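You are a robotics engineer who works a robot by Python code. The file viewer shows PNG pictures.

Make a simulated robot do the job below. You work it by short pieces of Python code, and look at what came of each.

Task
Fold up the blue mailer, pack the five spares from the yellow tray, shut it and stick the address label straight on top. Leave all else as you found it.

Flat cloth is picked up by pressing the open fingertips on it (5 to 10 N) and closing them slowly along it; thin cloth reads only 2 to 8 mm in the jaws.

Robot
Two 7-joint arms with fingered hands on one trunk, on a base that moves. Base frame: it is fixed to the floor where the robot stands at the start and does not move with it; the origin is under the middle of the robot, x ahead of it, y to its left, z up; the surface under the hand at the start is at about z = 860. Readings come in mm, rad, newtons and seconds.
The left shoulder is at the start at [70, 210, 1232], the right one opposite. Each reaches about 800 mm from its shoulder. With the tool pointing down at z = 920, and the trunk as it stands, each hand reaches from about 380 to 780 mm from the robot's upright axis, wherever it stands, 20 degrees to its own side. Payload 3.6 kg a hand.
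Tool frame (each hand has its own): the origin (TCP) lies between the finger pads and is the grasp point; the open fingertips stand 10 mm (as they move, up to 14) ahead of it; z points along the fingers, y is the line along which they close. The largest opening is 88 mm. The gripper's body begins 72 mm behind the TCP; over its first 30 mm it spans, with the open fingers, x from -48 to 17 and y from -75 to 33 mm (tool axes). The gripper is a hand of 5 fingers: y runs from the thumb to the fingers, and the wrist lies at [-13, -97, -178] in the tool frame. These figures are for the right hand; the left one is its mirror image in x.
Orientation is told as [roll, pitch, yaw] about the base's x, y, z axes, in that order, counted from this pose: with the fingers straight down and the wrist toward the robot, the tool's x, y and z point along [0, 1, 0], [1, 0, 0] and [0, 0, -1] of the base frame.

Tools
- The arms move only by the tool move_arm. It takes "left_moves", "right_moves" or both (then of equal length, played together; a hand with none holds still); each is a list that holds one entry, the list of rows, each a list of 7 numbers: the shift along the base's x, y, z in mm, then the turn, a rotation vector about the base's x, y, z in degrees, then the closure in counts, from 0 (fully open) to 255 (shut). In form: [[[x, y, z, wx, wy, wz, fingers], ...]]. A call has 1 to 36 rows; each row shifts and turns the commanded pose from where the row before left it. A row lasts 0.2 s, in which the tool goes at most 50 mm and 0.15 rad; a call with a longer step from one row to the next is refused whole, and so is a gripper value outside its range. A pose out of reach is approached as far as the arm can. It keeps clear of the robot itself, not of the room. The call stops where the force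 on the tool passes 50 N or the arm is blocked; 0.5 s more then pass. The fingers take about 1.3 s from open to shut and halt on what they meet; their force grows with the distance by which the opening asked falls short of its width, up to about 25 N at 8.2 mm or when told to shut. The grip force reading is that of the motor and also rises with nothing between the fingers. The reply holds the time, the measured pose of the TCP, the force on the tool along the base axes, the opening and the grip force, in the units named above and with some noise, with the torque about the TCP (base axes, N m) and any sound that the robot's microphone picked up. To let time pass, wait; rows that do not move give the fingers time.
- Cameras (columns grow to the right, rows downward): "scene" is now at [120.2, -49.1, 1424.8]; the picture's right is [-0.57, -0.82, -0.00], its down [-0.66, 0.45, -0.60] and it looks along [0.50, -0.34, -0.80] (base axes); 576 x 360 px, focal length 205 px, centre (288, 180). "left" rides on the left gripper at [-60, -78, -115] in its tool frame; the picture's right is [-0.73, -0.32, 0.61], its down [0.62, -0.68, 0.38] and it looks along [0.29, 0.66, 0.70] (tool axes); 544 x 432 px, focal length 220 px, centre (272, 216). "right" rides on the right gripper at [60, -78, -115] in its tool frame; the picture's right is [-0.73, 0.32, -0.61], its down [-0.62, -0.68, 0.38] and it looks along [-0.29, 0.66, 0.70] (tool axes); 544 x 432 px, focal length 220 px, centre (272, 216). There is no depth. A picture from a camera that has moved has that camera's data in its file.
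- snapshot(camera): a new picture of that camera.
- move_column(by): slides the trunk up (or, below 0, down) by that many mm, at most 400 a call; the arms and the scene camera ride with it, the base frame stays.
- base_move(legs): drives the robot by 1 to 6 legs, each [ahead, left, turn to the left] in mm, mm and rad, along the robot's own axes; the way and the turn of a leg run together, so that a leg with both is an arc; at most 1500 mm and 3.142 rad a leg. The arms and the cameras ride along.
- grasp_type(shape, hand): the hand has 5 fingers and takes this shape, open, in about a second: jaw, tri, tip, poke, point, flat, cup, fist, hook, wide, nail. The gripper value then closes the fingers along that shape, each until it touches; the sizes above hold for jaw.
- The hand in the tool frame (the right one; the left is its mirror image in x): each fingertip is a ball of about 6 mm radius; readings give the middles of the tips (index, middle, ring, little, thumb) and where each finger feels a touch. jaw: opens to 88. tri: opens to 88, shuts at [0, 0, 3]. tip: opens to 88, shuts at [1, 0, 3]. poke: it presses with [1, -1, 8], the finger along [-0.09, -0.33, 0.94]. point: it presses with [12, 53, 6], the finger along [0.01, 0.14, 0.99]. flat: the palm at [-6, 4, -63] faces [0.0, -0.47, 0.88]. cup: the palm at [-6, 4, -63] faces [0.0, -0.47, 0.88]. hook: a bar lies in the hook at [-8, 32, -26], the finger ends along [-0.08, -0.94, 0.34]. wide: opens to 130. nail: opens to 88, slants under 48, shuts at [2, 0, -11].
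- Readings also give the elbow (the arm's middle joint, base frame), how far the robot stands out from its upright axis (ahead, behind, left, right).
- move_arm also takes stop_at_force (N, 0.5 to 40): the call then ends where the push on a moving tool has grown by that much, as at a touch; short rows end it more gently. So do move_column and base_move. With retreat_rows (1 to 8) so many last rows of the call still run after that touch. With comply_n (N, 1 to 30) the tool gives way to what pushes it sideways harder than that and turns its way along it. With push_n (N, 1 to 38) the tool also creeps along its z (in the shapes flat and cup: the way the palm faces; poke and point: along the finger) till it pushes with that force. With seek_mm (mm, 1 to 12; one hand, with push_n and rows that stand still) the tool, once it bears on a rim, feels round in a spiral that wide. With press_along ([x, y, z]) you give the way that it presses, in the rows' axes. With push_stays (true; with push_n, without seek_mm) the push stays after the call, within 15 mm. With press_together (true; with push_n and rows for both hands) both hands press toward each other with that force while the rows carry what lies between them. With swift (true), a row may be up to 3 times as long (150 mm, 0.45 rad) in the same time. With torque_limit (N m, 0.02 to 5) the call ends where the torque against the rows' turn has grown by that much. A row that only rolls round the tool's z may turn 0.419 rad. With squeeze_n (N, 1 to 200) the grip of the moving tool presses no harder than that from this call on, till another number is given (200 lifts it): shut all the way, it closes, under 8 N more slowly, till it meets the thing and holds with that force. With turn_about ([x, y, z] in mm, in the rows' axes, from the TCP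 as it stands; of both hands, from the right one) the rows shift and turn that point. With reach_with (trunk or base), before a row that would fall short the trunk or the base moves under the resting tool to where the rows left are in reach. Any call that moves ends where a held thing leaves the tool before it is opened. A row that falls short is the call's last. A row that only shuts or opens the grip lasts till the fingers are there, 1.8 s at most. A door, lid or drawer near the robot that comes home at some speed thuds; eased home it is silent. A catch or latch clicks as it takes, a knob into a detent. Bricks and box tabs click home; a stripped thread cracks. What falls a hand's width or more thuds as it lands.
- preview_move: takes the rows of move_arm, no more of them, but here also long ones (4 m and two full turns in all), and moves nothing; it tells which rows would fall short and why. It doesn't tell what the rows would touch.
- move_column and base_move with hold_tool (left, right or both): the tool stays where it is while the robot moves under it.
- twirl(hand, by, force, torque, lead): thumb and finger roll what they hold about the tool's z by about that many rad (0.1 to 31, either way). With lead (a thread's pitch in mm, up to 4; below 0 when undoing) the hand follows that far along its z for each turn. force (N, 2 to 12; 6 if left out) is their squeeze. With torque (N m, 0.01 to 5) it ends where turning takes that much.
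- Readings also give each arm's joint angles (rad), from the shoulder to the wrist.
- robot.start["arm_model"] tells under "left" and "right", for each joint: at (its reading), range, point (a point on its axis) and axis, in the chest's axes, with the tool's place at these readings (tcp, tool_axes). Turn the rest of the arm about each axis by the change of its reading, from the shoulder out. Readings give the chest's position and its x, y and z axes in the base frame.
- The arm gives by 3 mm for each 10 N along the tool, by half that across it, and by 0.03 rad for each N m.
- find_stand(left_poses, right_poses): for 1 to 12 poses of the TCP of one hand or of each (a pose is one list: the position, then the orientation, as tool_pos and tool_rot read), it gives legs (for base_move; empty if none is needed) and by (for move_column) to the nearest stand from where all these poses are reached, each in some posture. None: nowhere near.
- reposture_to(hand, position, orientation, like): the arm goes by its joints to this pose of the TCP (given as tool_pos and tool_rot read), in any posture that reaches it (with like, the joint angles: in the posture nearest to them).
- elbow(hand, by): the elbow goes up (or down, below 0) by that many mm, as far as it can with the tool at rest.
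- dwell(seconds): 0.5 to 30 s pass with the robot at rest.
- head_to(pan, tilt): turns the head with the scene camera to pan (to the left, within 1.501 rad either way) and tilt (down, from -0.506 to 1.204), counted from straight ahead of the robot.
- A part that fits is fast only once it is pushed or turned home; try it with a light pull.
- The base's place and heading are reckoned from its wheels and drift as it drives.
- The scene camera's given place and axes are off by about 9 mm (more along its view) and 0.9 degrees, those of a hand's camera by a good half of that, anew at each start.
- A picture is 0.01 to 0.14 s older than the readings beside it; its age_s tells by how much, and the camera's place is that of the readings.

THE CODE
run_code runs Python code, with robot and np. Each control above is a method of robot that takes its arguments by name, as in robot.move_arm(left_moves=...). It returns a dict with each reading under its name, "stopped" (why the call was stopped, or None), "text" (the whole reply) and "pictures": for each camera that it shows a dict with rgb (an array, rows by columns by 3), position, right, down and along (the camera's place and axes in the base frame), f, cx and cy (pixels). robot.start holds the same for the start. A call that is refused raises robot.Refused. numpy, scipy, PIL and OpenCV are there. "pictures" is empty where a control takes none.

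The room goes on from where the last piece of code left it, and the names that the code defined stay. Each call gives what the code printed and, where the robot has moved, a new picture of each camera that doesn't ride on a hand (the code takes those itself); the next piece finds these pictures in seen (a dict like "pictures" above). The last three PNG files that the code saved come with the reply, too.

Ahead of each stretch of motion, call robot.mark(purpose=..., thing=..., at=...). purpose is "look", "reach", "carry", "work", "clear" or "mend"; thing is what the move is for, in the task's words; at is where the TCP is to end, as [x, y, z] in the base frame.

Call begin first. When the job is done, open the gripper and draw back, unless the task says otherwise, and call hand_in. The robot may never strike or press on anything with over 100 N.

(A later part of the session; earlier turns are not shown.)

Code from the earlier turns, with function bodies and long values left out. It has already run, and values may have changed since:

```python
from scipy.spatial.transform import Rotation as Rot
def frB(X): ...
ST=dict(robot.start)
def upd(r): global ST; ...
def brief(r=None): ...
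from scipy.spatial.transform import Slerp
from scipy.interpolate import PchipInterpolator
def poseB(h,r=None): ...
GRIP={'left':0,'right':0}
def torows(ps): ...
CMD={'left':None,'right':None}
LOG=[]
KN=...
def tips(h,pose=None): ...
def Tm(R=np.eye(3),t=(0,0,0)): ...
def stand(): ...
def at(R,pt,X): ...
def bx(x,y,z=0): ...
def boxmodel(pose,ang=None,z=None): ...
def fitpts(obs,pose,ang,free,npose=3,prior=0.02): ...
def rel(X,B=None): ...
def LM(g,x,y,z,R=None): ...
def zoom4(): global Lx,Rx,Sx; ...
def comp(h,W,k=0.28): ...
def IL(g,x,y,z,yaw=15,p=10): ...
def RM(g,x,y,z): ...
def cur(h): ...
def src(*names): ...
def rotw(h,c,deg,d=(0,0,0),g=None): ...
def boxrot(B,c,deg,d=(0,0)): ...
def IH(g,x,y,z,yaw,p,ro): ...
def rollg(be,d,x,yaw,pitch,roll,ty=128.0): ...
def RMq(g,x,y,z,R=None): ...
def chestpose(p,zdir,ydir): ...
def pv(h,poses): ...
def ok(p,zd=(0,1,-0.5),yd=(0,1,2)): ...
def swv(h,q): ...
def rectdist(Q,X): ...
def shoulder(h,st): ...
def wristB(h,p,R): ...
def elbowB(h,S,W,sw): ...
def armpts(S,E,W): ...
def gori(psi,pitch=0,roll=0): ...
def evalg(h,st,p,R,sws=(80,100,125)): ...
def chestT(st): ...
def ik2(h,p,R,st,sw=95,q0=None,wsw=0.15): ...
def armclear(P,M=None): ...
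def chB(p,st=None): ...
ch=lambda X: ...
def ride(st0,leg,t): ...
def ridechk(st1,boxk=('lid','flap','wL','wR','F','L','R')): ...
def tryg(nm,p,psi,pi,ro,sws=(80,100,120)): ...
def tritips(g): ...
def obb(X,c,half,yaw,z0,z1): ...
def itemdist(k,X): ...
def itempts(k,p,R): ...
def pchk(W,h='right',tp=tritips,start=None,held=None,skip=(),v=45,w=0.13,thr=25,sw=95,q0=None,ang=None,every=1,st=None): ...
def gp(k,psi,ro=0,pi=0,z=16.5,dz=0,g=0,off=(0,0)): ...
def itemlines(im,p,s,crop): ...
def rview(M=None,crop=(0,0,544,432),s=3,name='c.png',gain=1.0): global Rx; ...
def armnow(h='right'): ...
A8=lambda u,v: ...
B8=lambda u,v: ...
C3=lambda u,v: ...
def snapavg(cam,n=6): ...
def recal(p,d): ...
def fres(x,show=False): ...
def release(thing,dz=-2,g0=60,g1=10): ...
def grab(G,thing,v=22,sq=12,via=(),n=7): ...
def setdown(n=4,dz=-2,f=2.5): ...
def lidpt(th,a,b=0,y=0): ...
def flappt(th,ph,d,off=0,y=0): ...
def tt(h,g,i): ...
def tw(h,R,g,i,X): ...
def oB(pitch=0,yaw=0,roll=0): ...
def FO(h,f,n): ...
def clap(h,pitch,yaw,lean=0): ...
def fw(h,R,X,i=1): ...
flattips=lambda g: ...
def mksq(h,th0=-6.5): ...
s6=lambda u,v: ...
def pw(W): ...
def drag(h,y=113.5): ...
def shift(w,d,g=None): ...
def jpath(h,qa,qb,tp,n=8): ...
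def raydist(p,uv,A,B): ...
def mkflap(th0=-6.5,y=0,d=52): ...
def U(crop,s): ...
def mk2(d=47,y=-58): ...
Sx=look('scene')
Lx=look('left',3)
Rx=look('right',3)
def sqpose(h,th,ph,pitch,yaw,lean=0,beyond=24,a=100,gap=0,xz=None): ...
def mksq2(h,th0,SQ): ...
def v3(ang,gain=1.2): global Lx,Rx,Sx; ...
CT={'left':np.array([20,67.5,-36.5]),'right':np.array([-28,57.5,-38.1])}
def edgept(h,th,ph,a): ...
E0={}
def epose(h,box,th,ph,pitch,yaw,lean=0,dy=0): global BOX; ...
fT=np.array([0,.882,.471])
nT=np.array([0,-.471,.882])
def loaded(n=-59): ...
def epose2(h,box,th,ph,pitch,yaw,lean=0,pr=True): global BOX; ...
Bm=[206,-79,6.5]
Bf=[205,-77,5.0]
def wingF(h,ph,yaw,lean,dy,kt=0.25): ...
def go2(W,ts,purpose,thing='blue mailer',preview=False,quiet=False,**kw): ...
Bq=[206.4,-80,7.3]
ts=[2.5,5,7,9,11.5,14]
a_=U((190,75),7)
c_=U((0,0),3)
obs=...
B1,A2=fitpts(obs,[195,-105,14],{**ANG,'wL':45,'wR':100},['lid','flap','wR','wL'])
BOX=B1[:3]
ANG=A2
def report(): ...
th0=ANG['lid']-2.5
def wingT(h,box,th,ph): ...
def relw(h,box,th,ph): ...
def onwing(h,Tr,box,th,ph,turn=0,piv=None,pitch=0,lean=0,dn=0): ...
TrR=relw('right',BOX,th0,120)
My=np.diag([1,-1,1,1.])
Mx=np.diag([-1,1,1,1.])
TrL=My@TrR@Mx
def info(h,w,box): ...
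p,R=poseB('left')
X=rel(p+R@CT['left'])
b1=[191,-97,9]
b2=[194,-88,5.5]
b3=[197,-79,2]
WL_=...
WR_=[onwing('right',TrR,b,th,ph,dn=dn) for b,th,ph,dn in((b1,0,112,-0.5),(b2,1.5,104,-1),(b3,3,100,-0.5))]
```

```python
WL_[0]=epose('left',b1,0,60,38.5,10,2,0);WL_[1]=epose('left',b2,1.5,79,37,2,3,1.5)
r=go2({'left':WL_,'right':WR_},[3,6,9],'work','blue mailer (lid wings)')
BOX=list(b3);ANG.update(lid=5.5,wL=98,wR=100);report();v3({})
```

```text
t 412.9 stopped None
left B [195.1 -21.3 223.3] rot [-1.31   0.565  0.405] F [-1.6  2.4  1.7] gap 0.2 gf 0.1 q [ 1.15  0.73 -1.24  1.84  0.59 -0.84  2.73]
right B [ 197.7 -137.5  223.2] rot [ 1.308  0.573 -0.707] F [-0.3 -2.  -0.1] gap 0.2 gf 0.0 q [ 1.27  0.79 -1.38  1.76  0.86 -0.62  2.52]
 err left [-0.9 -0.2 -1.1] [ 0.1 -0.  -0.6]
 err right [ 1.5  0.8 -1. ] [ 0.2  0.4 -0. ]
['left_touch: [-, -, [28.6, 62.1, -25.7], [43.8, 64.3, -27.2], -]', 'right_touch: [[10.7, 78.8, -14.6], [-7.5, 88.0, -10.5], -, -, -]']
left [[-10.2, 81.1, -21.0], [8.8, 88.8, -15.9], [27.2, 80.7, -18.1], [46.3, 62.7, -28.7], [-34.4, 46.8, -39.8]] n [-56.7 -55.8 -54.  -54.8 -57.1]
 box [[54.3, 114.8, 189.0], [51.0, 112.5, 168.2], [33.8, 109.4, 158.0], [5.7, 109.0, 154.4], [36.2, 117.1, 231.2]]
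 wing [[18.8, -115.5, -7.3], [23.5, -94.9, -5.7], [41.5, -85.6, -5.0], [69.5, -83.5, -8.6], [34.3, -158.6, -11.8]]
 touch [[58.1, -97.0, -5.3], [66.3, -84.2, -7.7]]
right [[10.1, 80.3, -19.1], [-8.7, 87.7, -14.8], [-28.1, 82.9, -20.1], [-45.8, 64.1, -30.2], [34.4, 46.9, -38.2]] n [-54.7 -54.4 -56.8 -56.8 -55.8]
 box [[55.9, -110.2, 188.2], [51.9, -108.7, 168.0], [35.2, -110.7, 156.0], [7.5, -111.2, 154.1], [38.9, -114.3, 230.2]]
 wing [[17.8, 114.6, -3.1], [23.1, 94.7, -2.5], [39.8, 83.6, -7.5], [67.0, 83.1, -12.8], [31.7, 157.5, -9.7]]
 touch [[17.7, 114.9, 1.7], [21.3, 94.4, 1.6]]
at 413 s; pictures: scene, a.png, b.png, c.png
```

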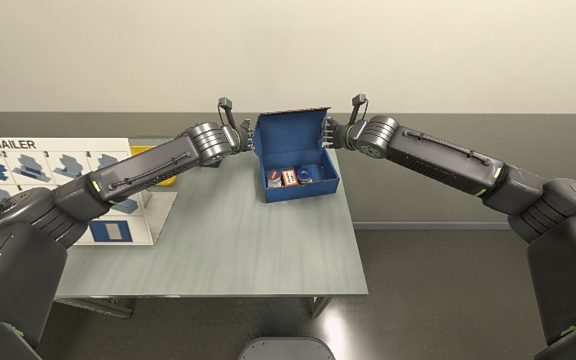

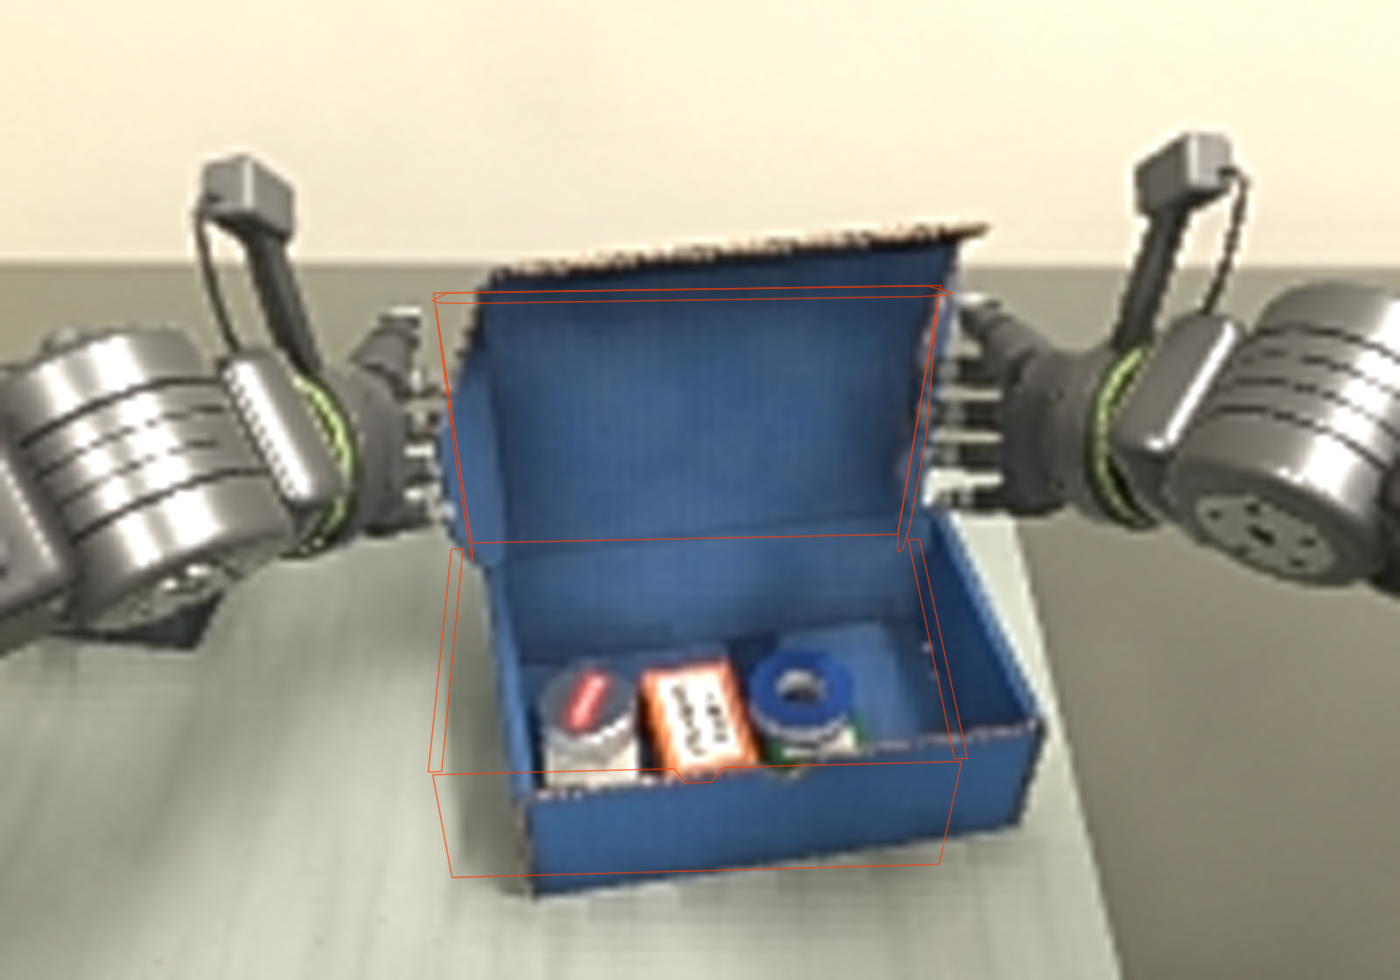

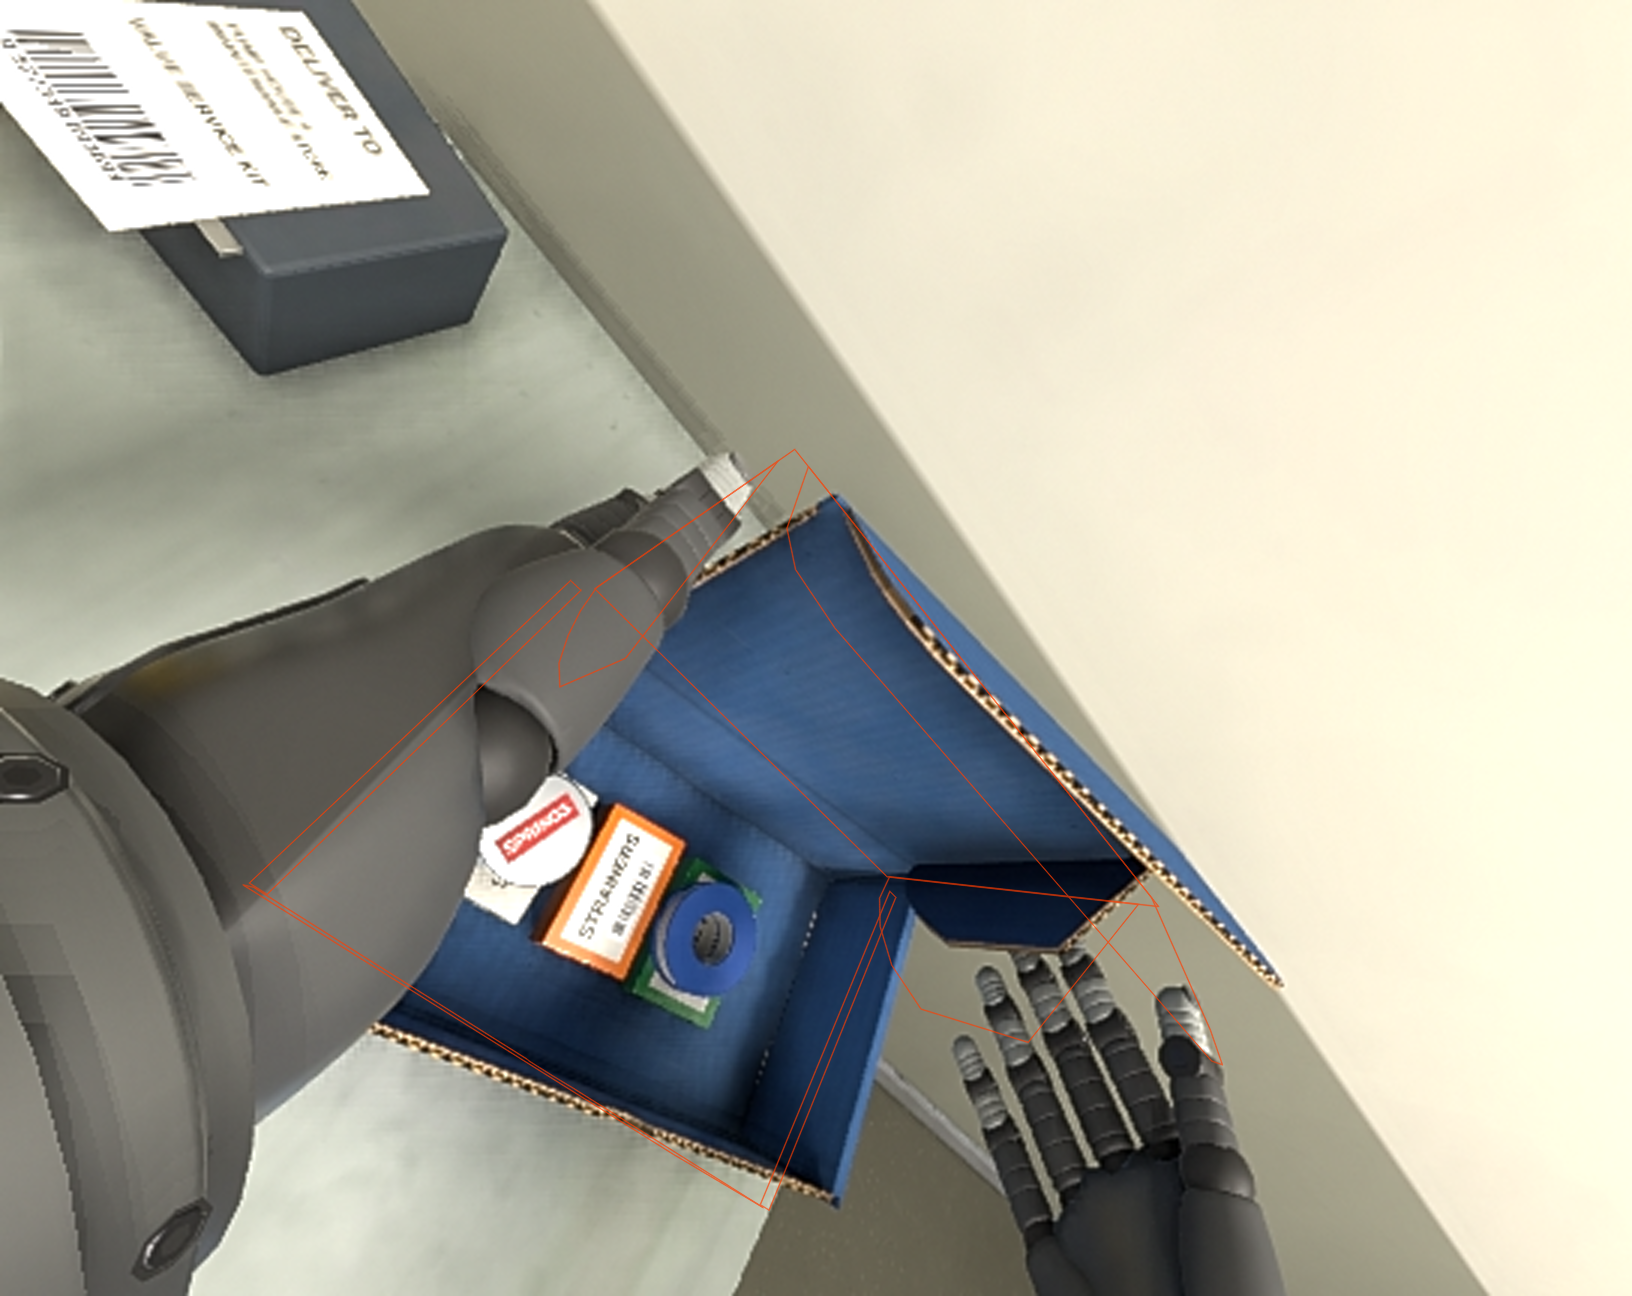

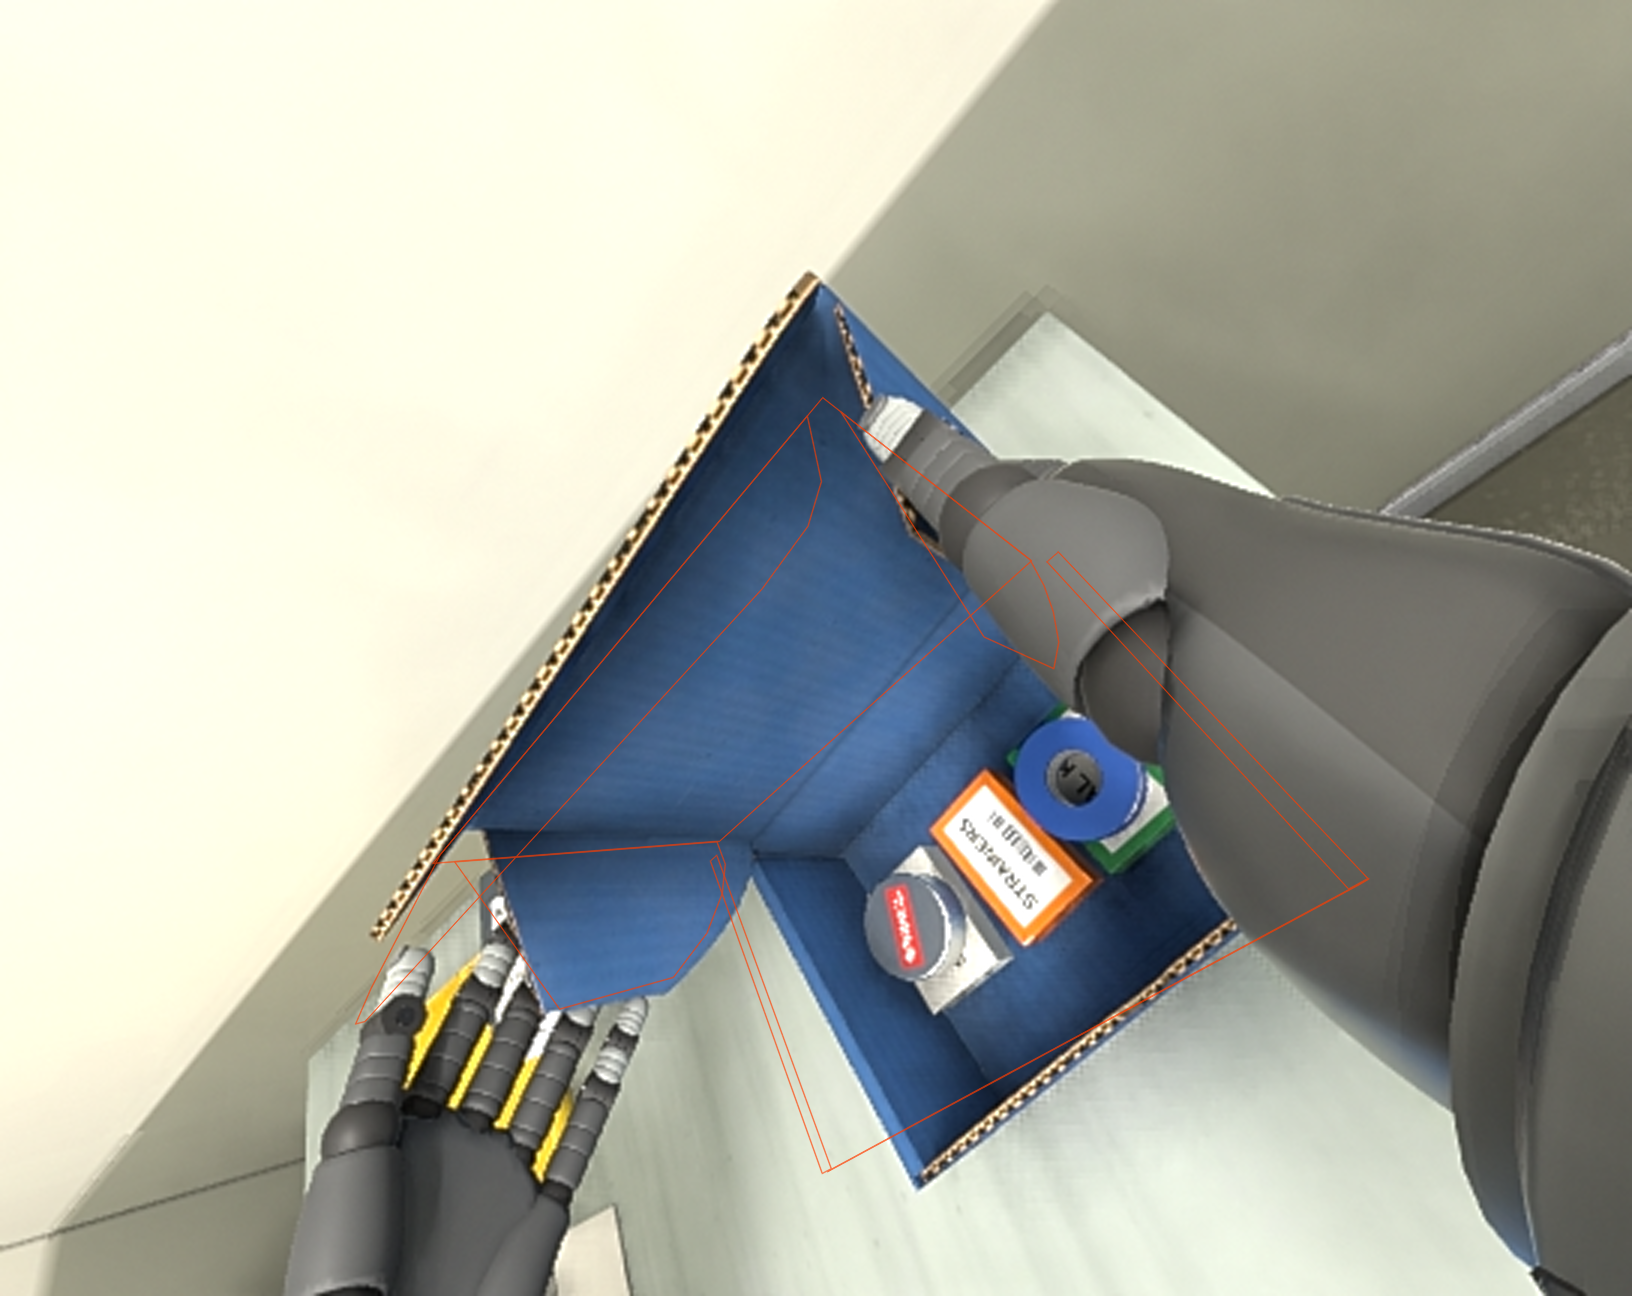

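```python
a_=U((190,75),7);c_=U((0,0),3)
obs=[(Sx,'base',3,a_(533,897)),(Sx,'base',2,a_(1022,822)),(Sx,'lid',1,a_(477,288)),(Sx,'wL',5,a_(441,425)),(Sx,'F',(76,-116),a_(530,797)),(Sx,'F',(76,116),a_(1037,720)),(Sx,'lid',0,a_(503,553)),
(Lx,'lid',1,c_(836,494)),(Lx,'F',(76,116),c_(832,1200)),(Lx,'wR',5,c_(1060,950)),(Lx,'wR',4,c_(950,944)),(Lx,'lid',3,c_(912,868)),(Lx,'flap',4,c_(1278,985)),
(Rx,'lid',2,c_(822,284)),(Rx,'wL',5,c_(548,1010)),(Rx,'wL',4,c_(668,993)),(Rx,'lid',0,c_(750,848)),(Rx,'flap',3,c_(378,937)),(Rx,'F',(76,-116),c_(922,1180)),(Rx,'lid',1,c_(465,828))]
B1,A2=fitpts(obs,[195,-105,10],{**ANG,'lid':0,'wL':65,'wR':120},['lid','flap','wR','wL'])
BOX=B1[:3];ANG=A2;report();v3({})
for h in('left','right'):info(h,cur(h),BOX)
```

```text
pose [ 198.  -109.1    9.9    0.     0.     0. ] {'B': 87.5, 'lid': -1.9, 'eBR': 90.0, 'wR': 125.0, 'iR': 92.0, 'F': 92.0, 'eBL': 90.0, 'eFR': 90.0, 'R': 90.0, 'sR': 88.0, 'eFL': 90.0, 'L': 90.5, 'sL': 88.0, 'iL': 91.0, 'wL': 77.4, 'flap': 59.1} res [0.8 1.8 0.1 3.1 0.6 1.9 1.7 1.9 1.1 2.1 1.7 1.9 1.3 3.3 1.1 0.6 0.9 1.3
 1.8 3.2]
left [[-10.2, 81.1, -21.0], [8.8, 88.8, -15.9], [27.2, 80.7, -18.1], [46.3, 62.7, -28.7], [-34.4, 46.8, -39.8]] n [-56.7 -55.8 -54.  -54.8 -57.1]
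 box [[73.7, 136.0, 189.0], [70.1, 134.3, 168.2], [52.6, 133.5, 158.0], [24.8, 137.0, 154.4], [56.0, 140.8, 231.2]]
 wing [[20.3, -113.5, -21.9], [21.9, -92.5, -19.8], [38.0, -81.0, -15.4], [65.6, -75.2, -12.8], [41.7, -154.2, -22.0]]
 touch [[55.6, -90.1, -11.8], [62.4, -76.3, -12.6]]
right [[10.1, 80.3, -19.1], [-8.7, 87.7, -14.8], [-28.1, 82.9, -20.1], [-45.8, 64.1, -30.2], [34.4, 46.9, -38.2]] n [-54.7 -54.4 -56.8 -56.8 -55.8]
 box [[44.6, -87.0, 188.2], [40.8, -85.0, 168.0], [23.9, -84.7, 156.0], [-3.5, -81.4, 154.1], [27.1, -88.7, 230.2]]
 wing [[49.4, 110.5, -6.2], [52.4, 90.0, -5.9], [65.6, 76.8, -14.7], [89.7, 72.7, -27.6], [65.3, 151.0, -19.5]]
 touch [[50.8, 110.9, -1.7], [51.9, 90.1, -1.4]]
left pitch 35 yaw 8 nz -3 [[74, 136, 189], [70, 134, 168], [53, 134, 158], [25, 137, 154], [56, 141, 231]]
right pitch 36 yaw -4 nz -4 [[45, -87, 188], [41, -85, 168], [24, -85, 156], [-4, -81, 154], [27, -89, 230]]
at 413 s; pictures: a.png, b.png, c.png
```

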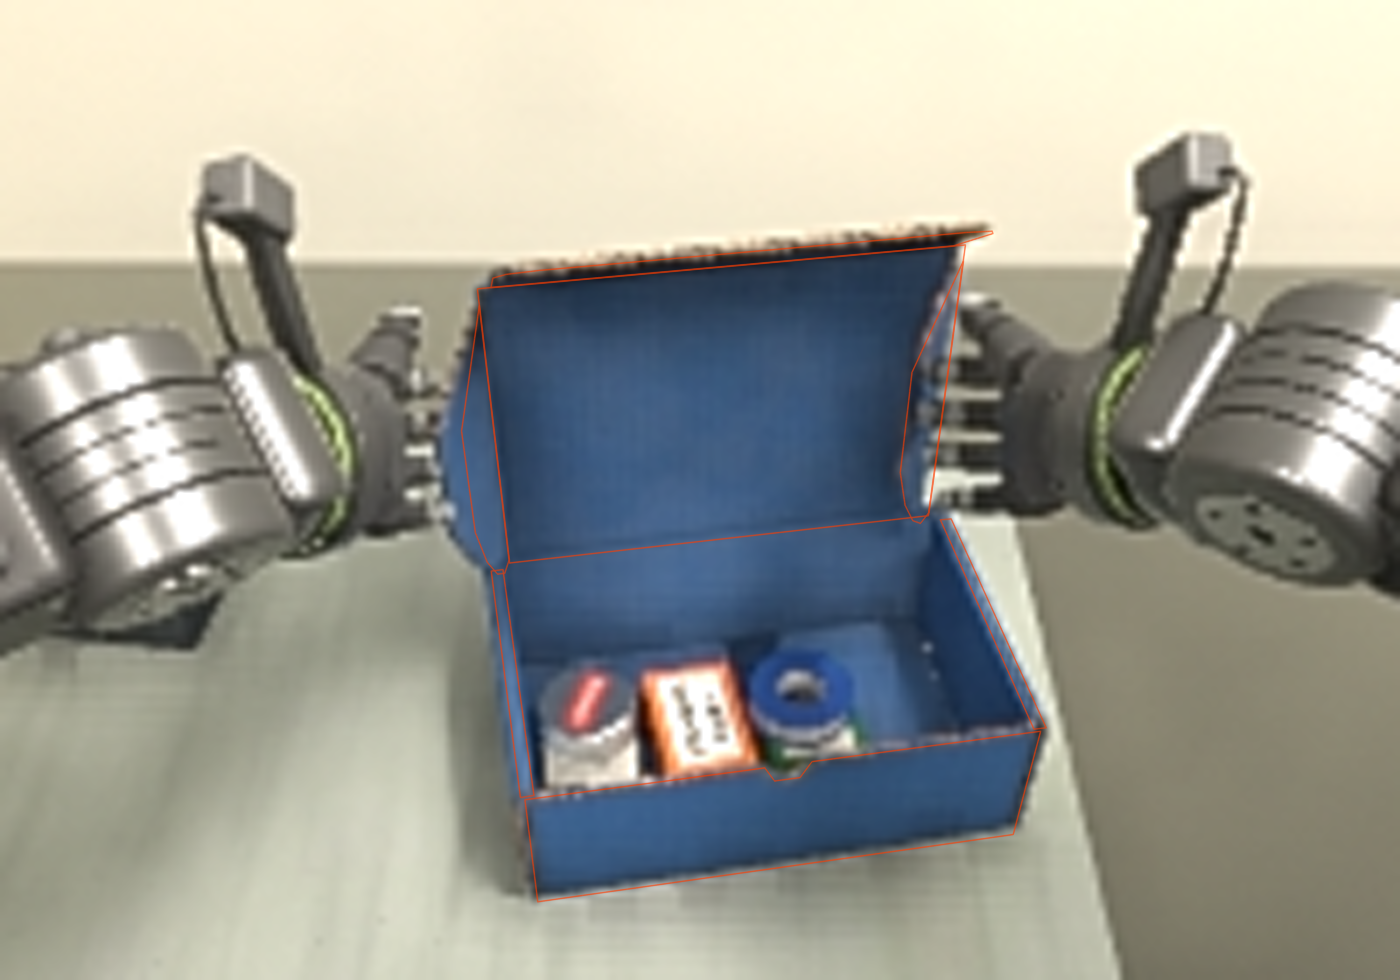

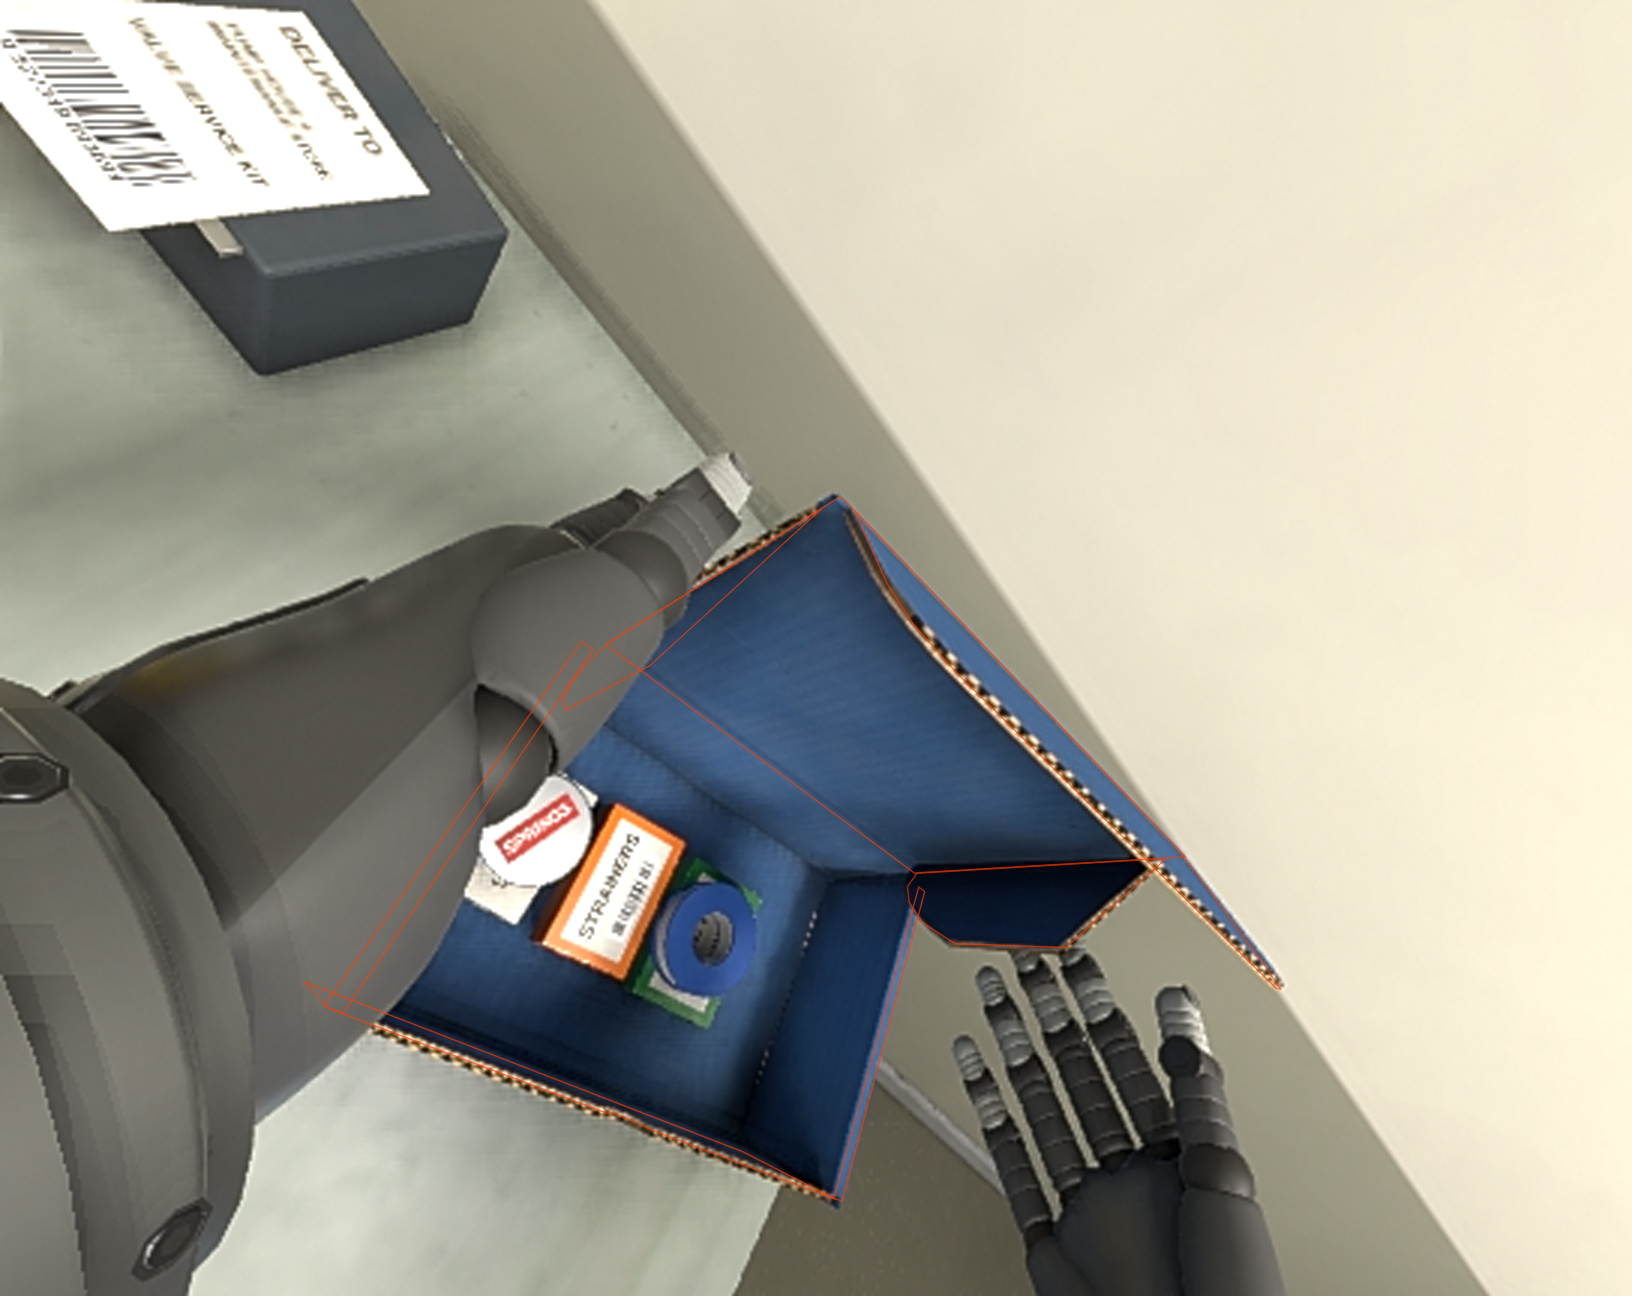

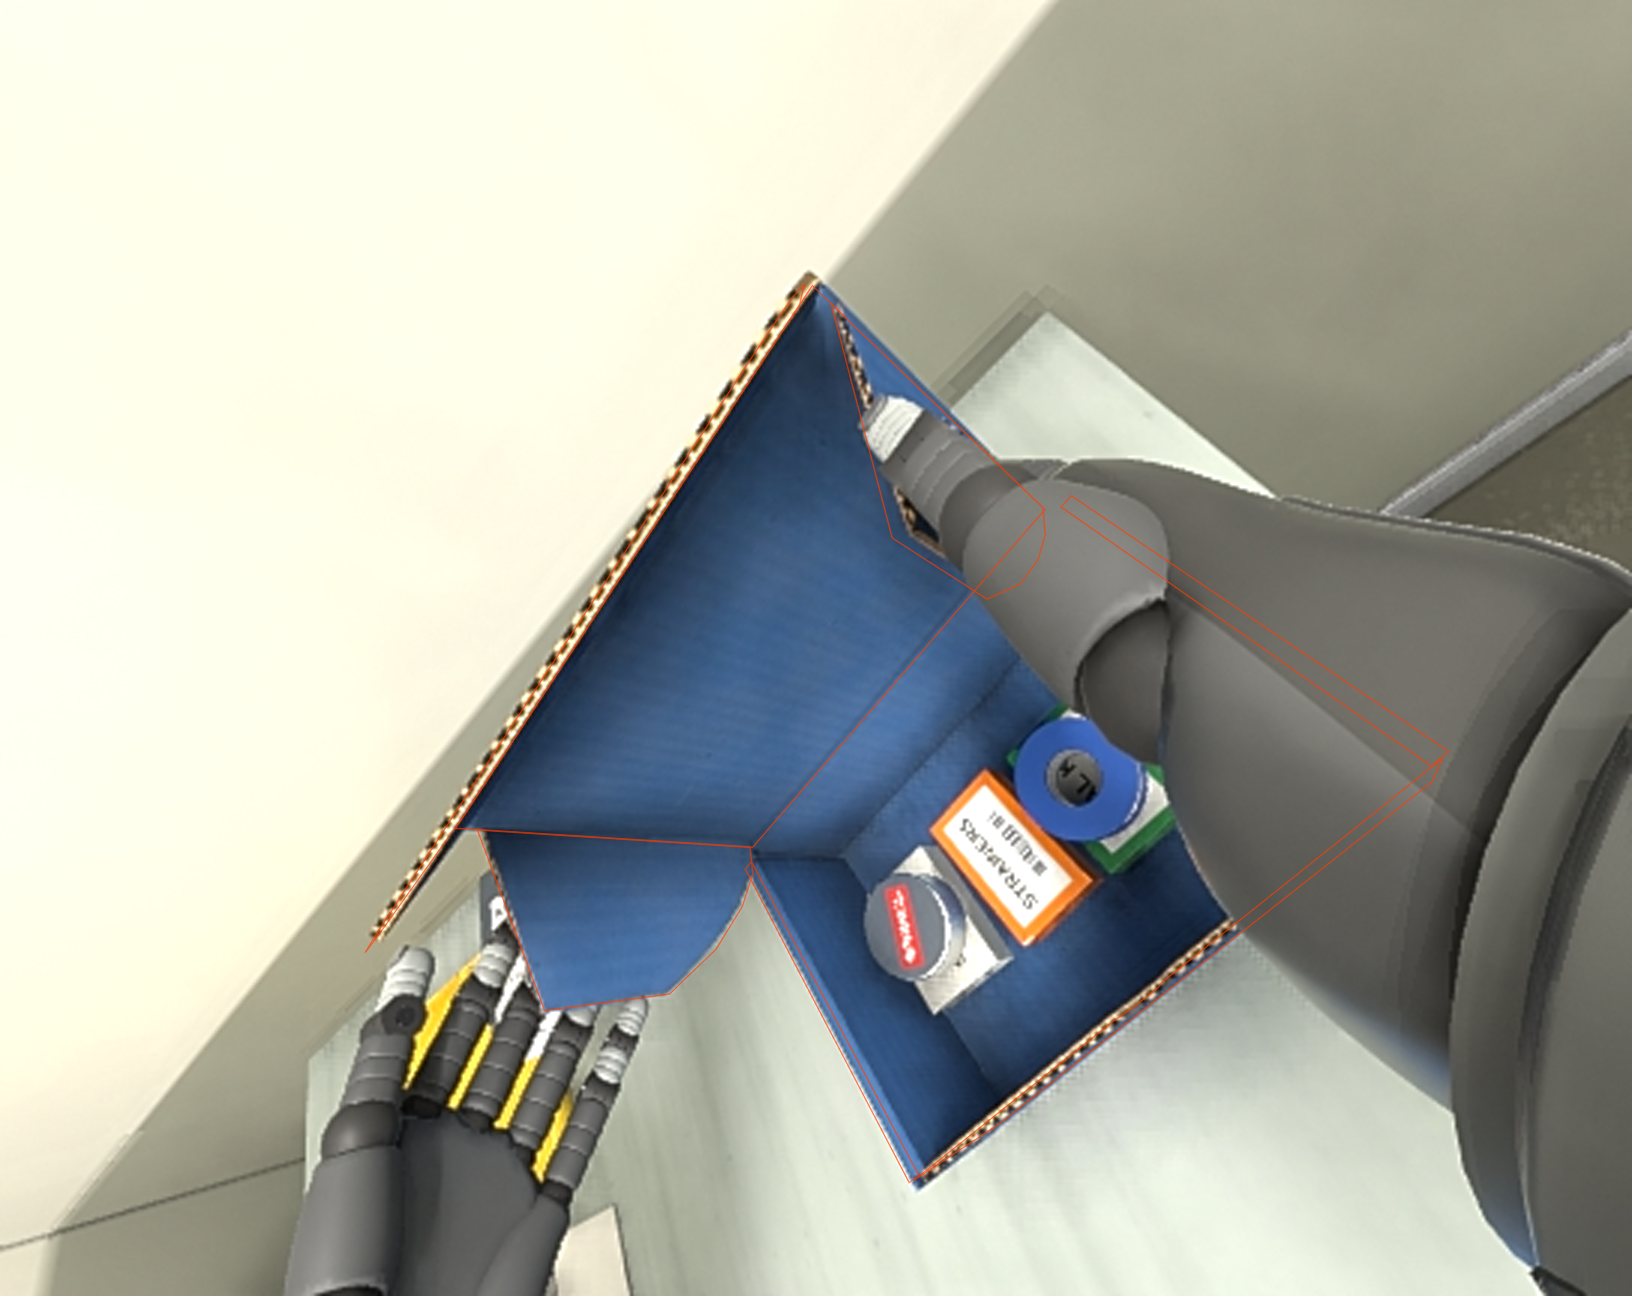

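```python
BOX=[198,-107.5,9.9];ANG.update(wL=67,wR=122);th0=ANG['lid']-2.5
MT={h:np.array(ST[h+'_fingertips'][1]) for h in('left','right')}
def mp(h,X,pitch,yaw,lean,box=None):
    global BOX
    sv=BOX;BOX=box or BOX
    try: return (*at(clap(h,pitch,yaw,lean),MT[h],bx(*X)),0)
    finally: BOX=sv
for h in MT: info(h,cur(h),BOX)
WL_=[mp('left',(75,141,168),35.5,7,3.5),mp('left',(76,144,168),36,7,4),mp('left',(69,128,168.5),36,5.5,4.5),mp('left',(64,113.5,169),36,4,5)]
WR_=[mp('right',(42,-107,168),36,-4,4),mp('right',(63,-119,169),36,-3,5),mp('right',(69,-115,169),36,-2,5),mp('right',(70,-112.5,169),36,-2,5)]
for l,r_ in zip(WL_,WR_): info('left',l,BOX);info('right',r_,BOX)
go2({'left':WL_,'right':WR_},[2.5,5,7.5,10],None,preview=True)
print(ik2('left',*WL_[-1][:2],stand(),sw=70)[0].round(2),ik2('right',*WR_[-1][:2],stand(),sw=80)[0].round(2))
```

```text
left pitch 35 yaw 8 nz -3 [[73, 134, 189], [70, 133, 168], [52, 132, 158], [25, 135, 154], [56, 139, 231]]
right pitch 36 yaw -4 nz -4 [[44, -89, 188], [40, -87, 168], [24, -86, 156], [-4, -83, 154], [27, -90, 230]]
left pitch 35 yaw 9 nz -3 [[79, 143, 189], [75, 141, 168], [57, 141, 158], [30, 145, 154], [61, 148, 231]]
right pitch 36 yaw -1 nz -4 [[46, -109, 188], [42, -107, 168], [25, -107, 156], [-3, -105, 154], [29, -112, 230]]
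left pitch 36 yaw 10 nz -4 [[80, 146, 189], [76, 144, 168], [58, 144, 158], [31, 148, 155], [63, 151, 231]]
right pitch 36 yaw 1 nz -5 [[67, -121, 189], [63, -119, 169], [46, -119, 157], [18, -118, 155], [50, -125, 231]]
left pitch 36 yaw 9 nz -4 [[73, 130, 189], [69, 128, 168], [51, 127, 159], [23, 130, 155], [56, 136, 232]]
right pitch 36 yaw 2 nz -5 [[73, -117, 189], [69, -115, 169], [52, -116, 157], [24, -115, 155], [56, -121, 231]]
left pitch 36 yaw 8 nz -5 [[68, 116, 190], [64, 113, 169], [46, 112, 159], [18, 115, 156], [51, 121, 232]]
right pitch 36 yaw 2 nz -5 [[74, -115, 189], [70, -112, 169], [53, -113, 157], [25, -112, 155], [57, -119, 231]]
every row is in reach
[ 1.06  0.63 -1.13  1.82  0.54 -0.93  2.72] [ 1.25  0.77 -1.32  1.53  1.31 -0.54  2.  ]
at 413 s; pictures: scene
```

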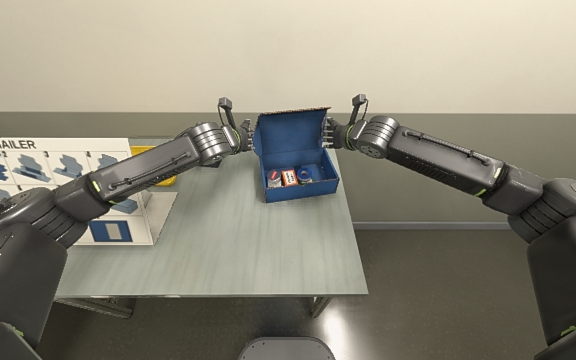

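```python
WL_=[mp('left',(75,141,168),35.5,5.5,3.5),mp('left',(76,144,168),36,5.5,4),mp('left',(69,128,168.5),36,4,4.5),mp('left',(64,113.5,169),36,2.5,5)]
WR_=[mp('right',(42,-107,168),36,-6.5,4),mp('right',(63,-119,169),36,-5.5,5),mp('right',(69,-115,169),36,-4.5,5),mp('right',(70,-112.5,169),36,-4.5,5)]
r=go2({'left':WL_,'right':WR_},[2.5,5,7.5,10],'mend','blue mailer (lid wings)')
ANG.update(wL=94,wR=100);report();v3({})
```

```text
t 415.5 stopped None
left B [196.6 -42.8 226.6] rot [-1.333  0.587  0.45 ] F [-1.2  1.8 -0.9] gap 0.2 gf 0.1 q [ 1.01  0.61 -1.06  1.83  0.5  -0.98  2.71]
right B [ 229.4 -162.5  226.2] rot [ 1.33   0.592 -0.653] F [ 0.  -2.5  0.7] gap 0.2 gf 0.1 q [ 1.33  0.78 -1.43  1.58  1.19 -0.5   2.19]
 err left [ 0.2 -0.4  0.4] [-0.  -0.3  0.1]
 err right [-0.6 -1.   0.4] [0.1 0.  0.2]
['left_touch: [-, -, [27.7, 81.4, -18.1], -, -]', 'right_touch: [[9.7, 80.3, -16.7], [-9.4, 90.0, -14.6], -, -, -]']
left [[-10.2, 81.1, -21.0], [8.8, 88.8, -15.9], [27.9, 83.0, -20.9], [46.0, 63.9, -31.0], [-34.4, 46.8, -39.8]] n [-56.7 -55.8 -57.5 -57.4 -57.1]
 box [[68.0, 115.6, 190.3], [64.3, 113.1, 169.6], [47.2, 114.5, 158.4], [19.1, 115.4, 156.3], [50.6, 120.5, 232.5]]
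 wing [[20.4, -114.3, -6.9], [22.7, -93.4, -4.5], [38.8, -80.9, -7.0], [66.5, -76.7, -9.9], [40.6, -155.1, -13.2]]
 touch [[39.1, -81.4, -3.9]]
right [[9.9, 81.9, -22.9], [-9.4, 90.6, -18.9], [-27.9, 83.6, -24.1], [-45.8, 64.1, -30.2], [34.4, 46.9, -38.2]] n [-58.8 -59.3 -60.6 -56.8 -55.8]
 box [[72.6, -119.6, 189.2], [69.1, -118.1, 168.0], [51.3, -117.1, 158.0], [24.9, -111.1, 155.7], [56.2, -119.2, 231.5]]
 wing [[14.3, 113.6, -12.1], [16.4, 92.2, -10.9], [33.3, 80.9, -12.9], [60.1, 76.5, -11.5], [33.7, 154.5, -15.0]]
 touch [[13.8, 113.2, -5.7], [15.5, 91.8, -6.7]]
at 416 s; pictures: scene, a.png, b.png, c.png
```

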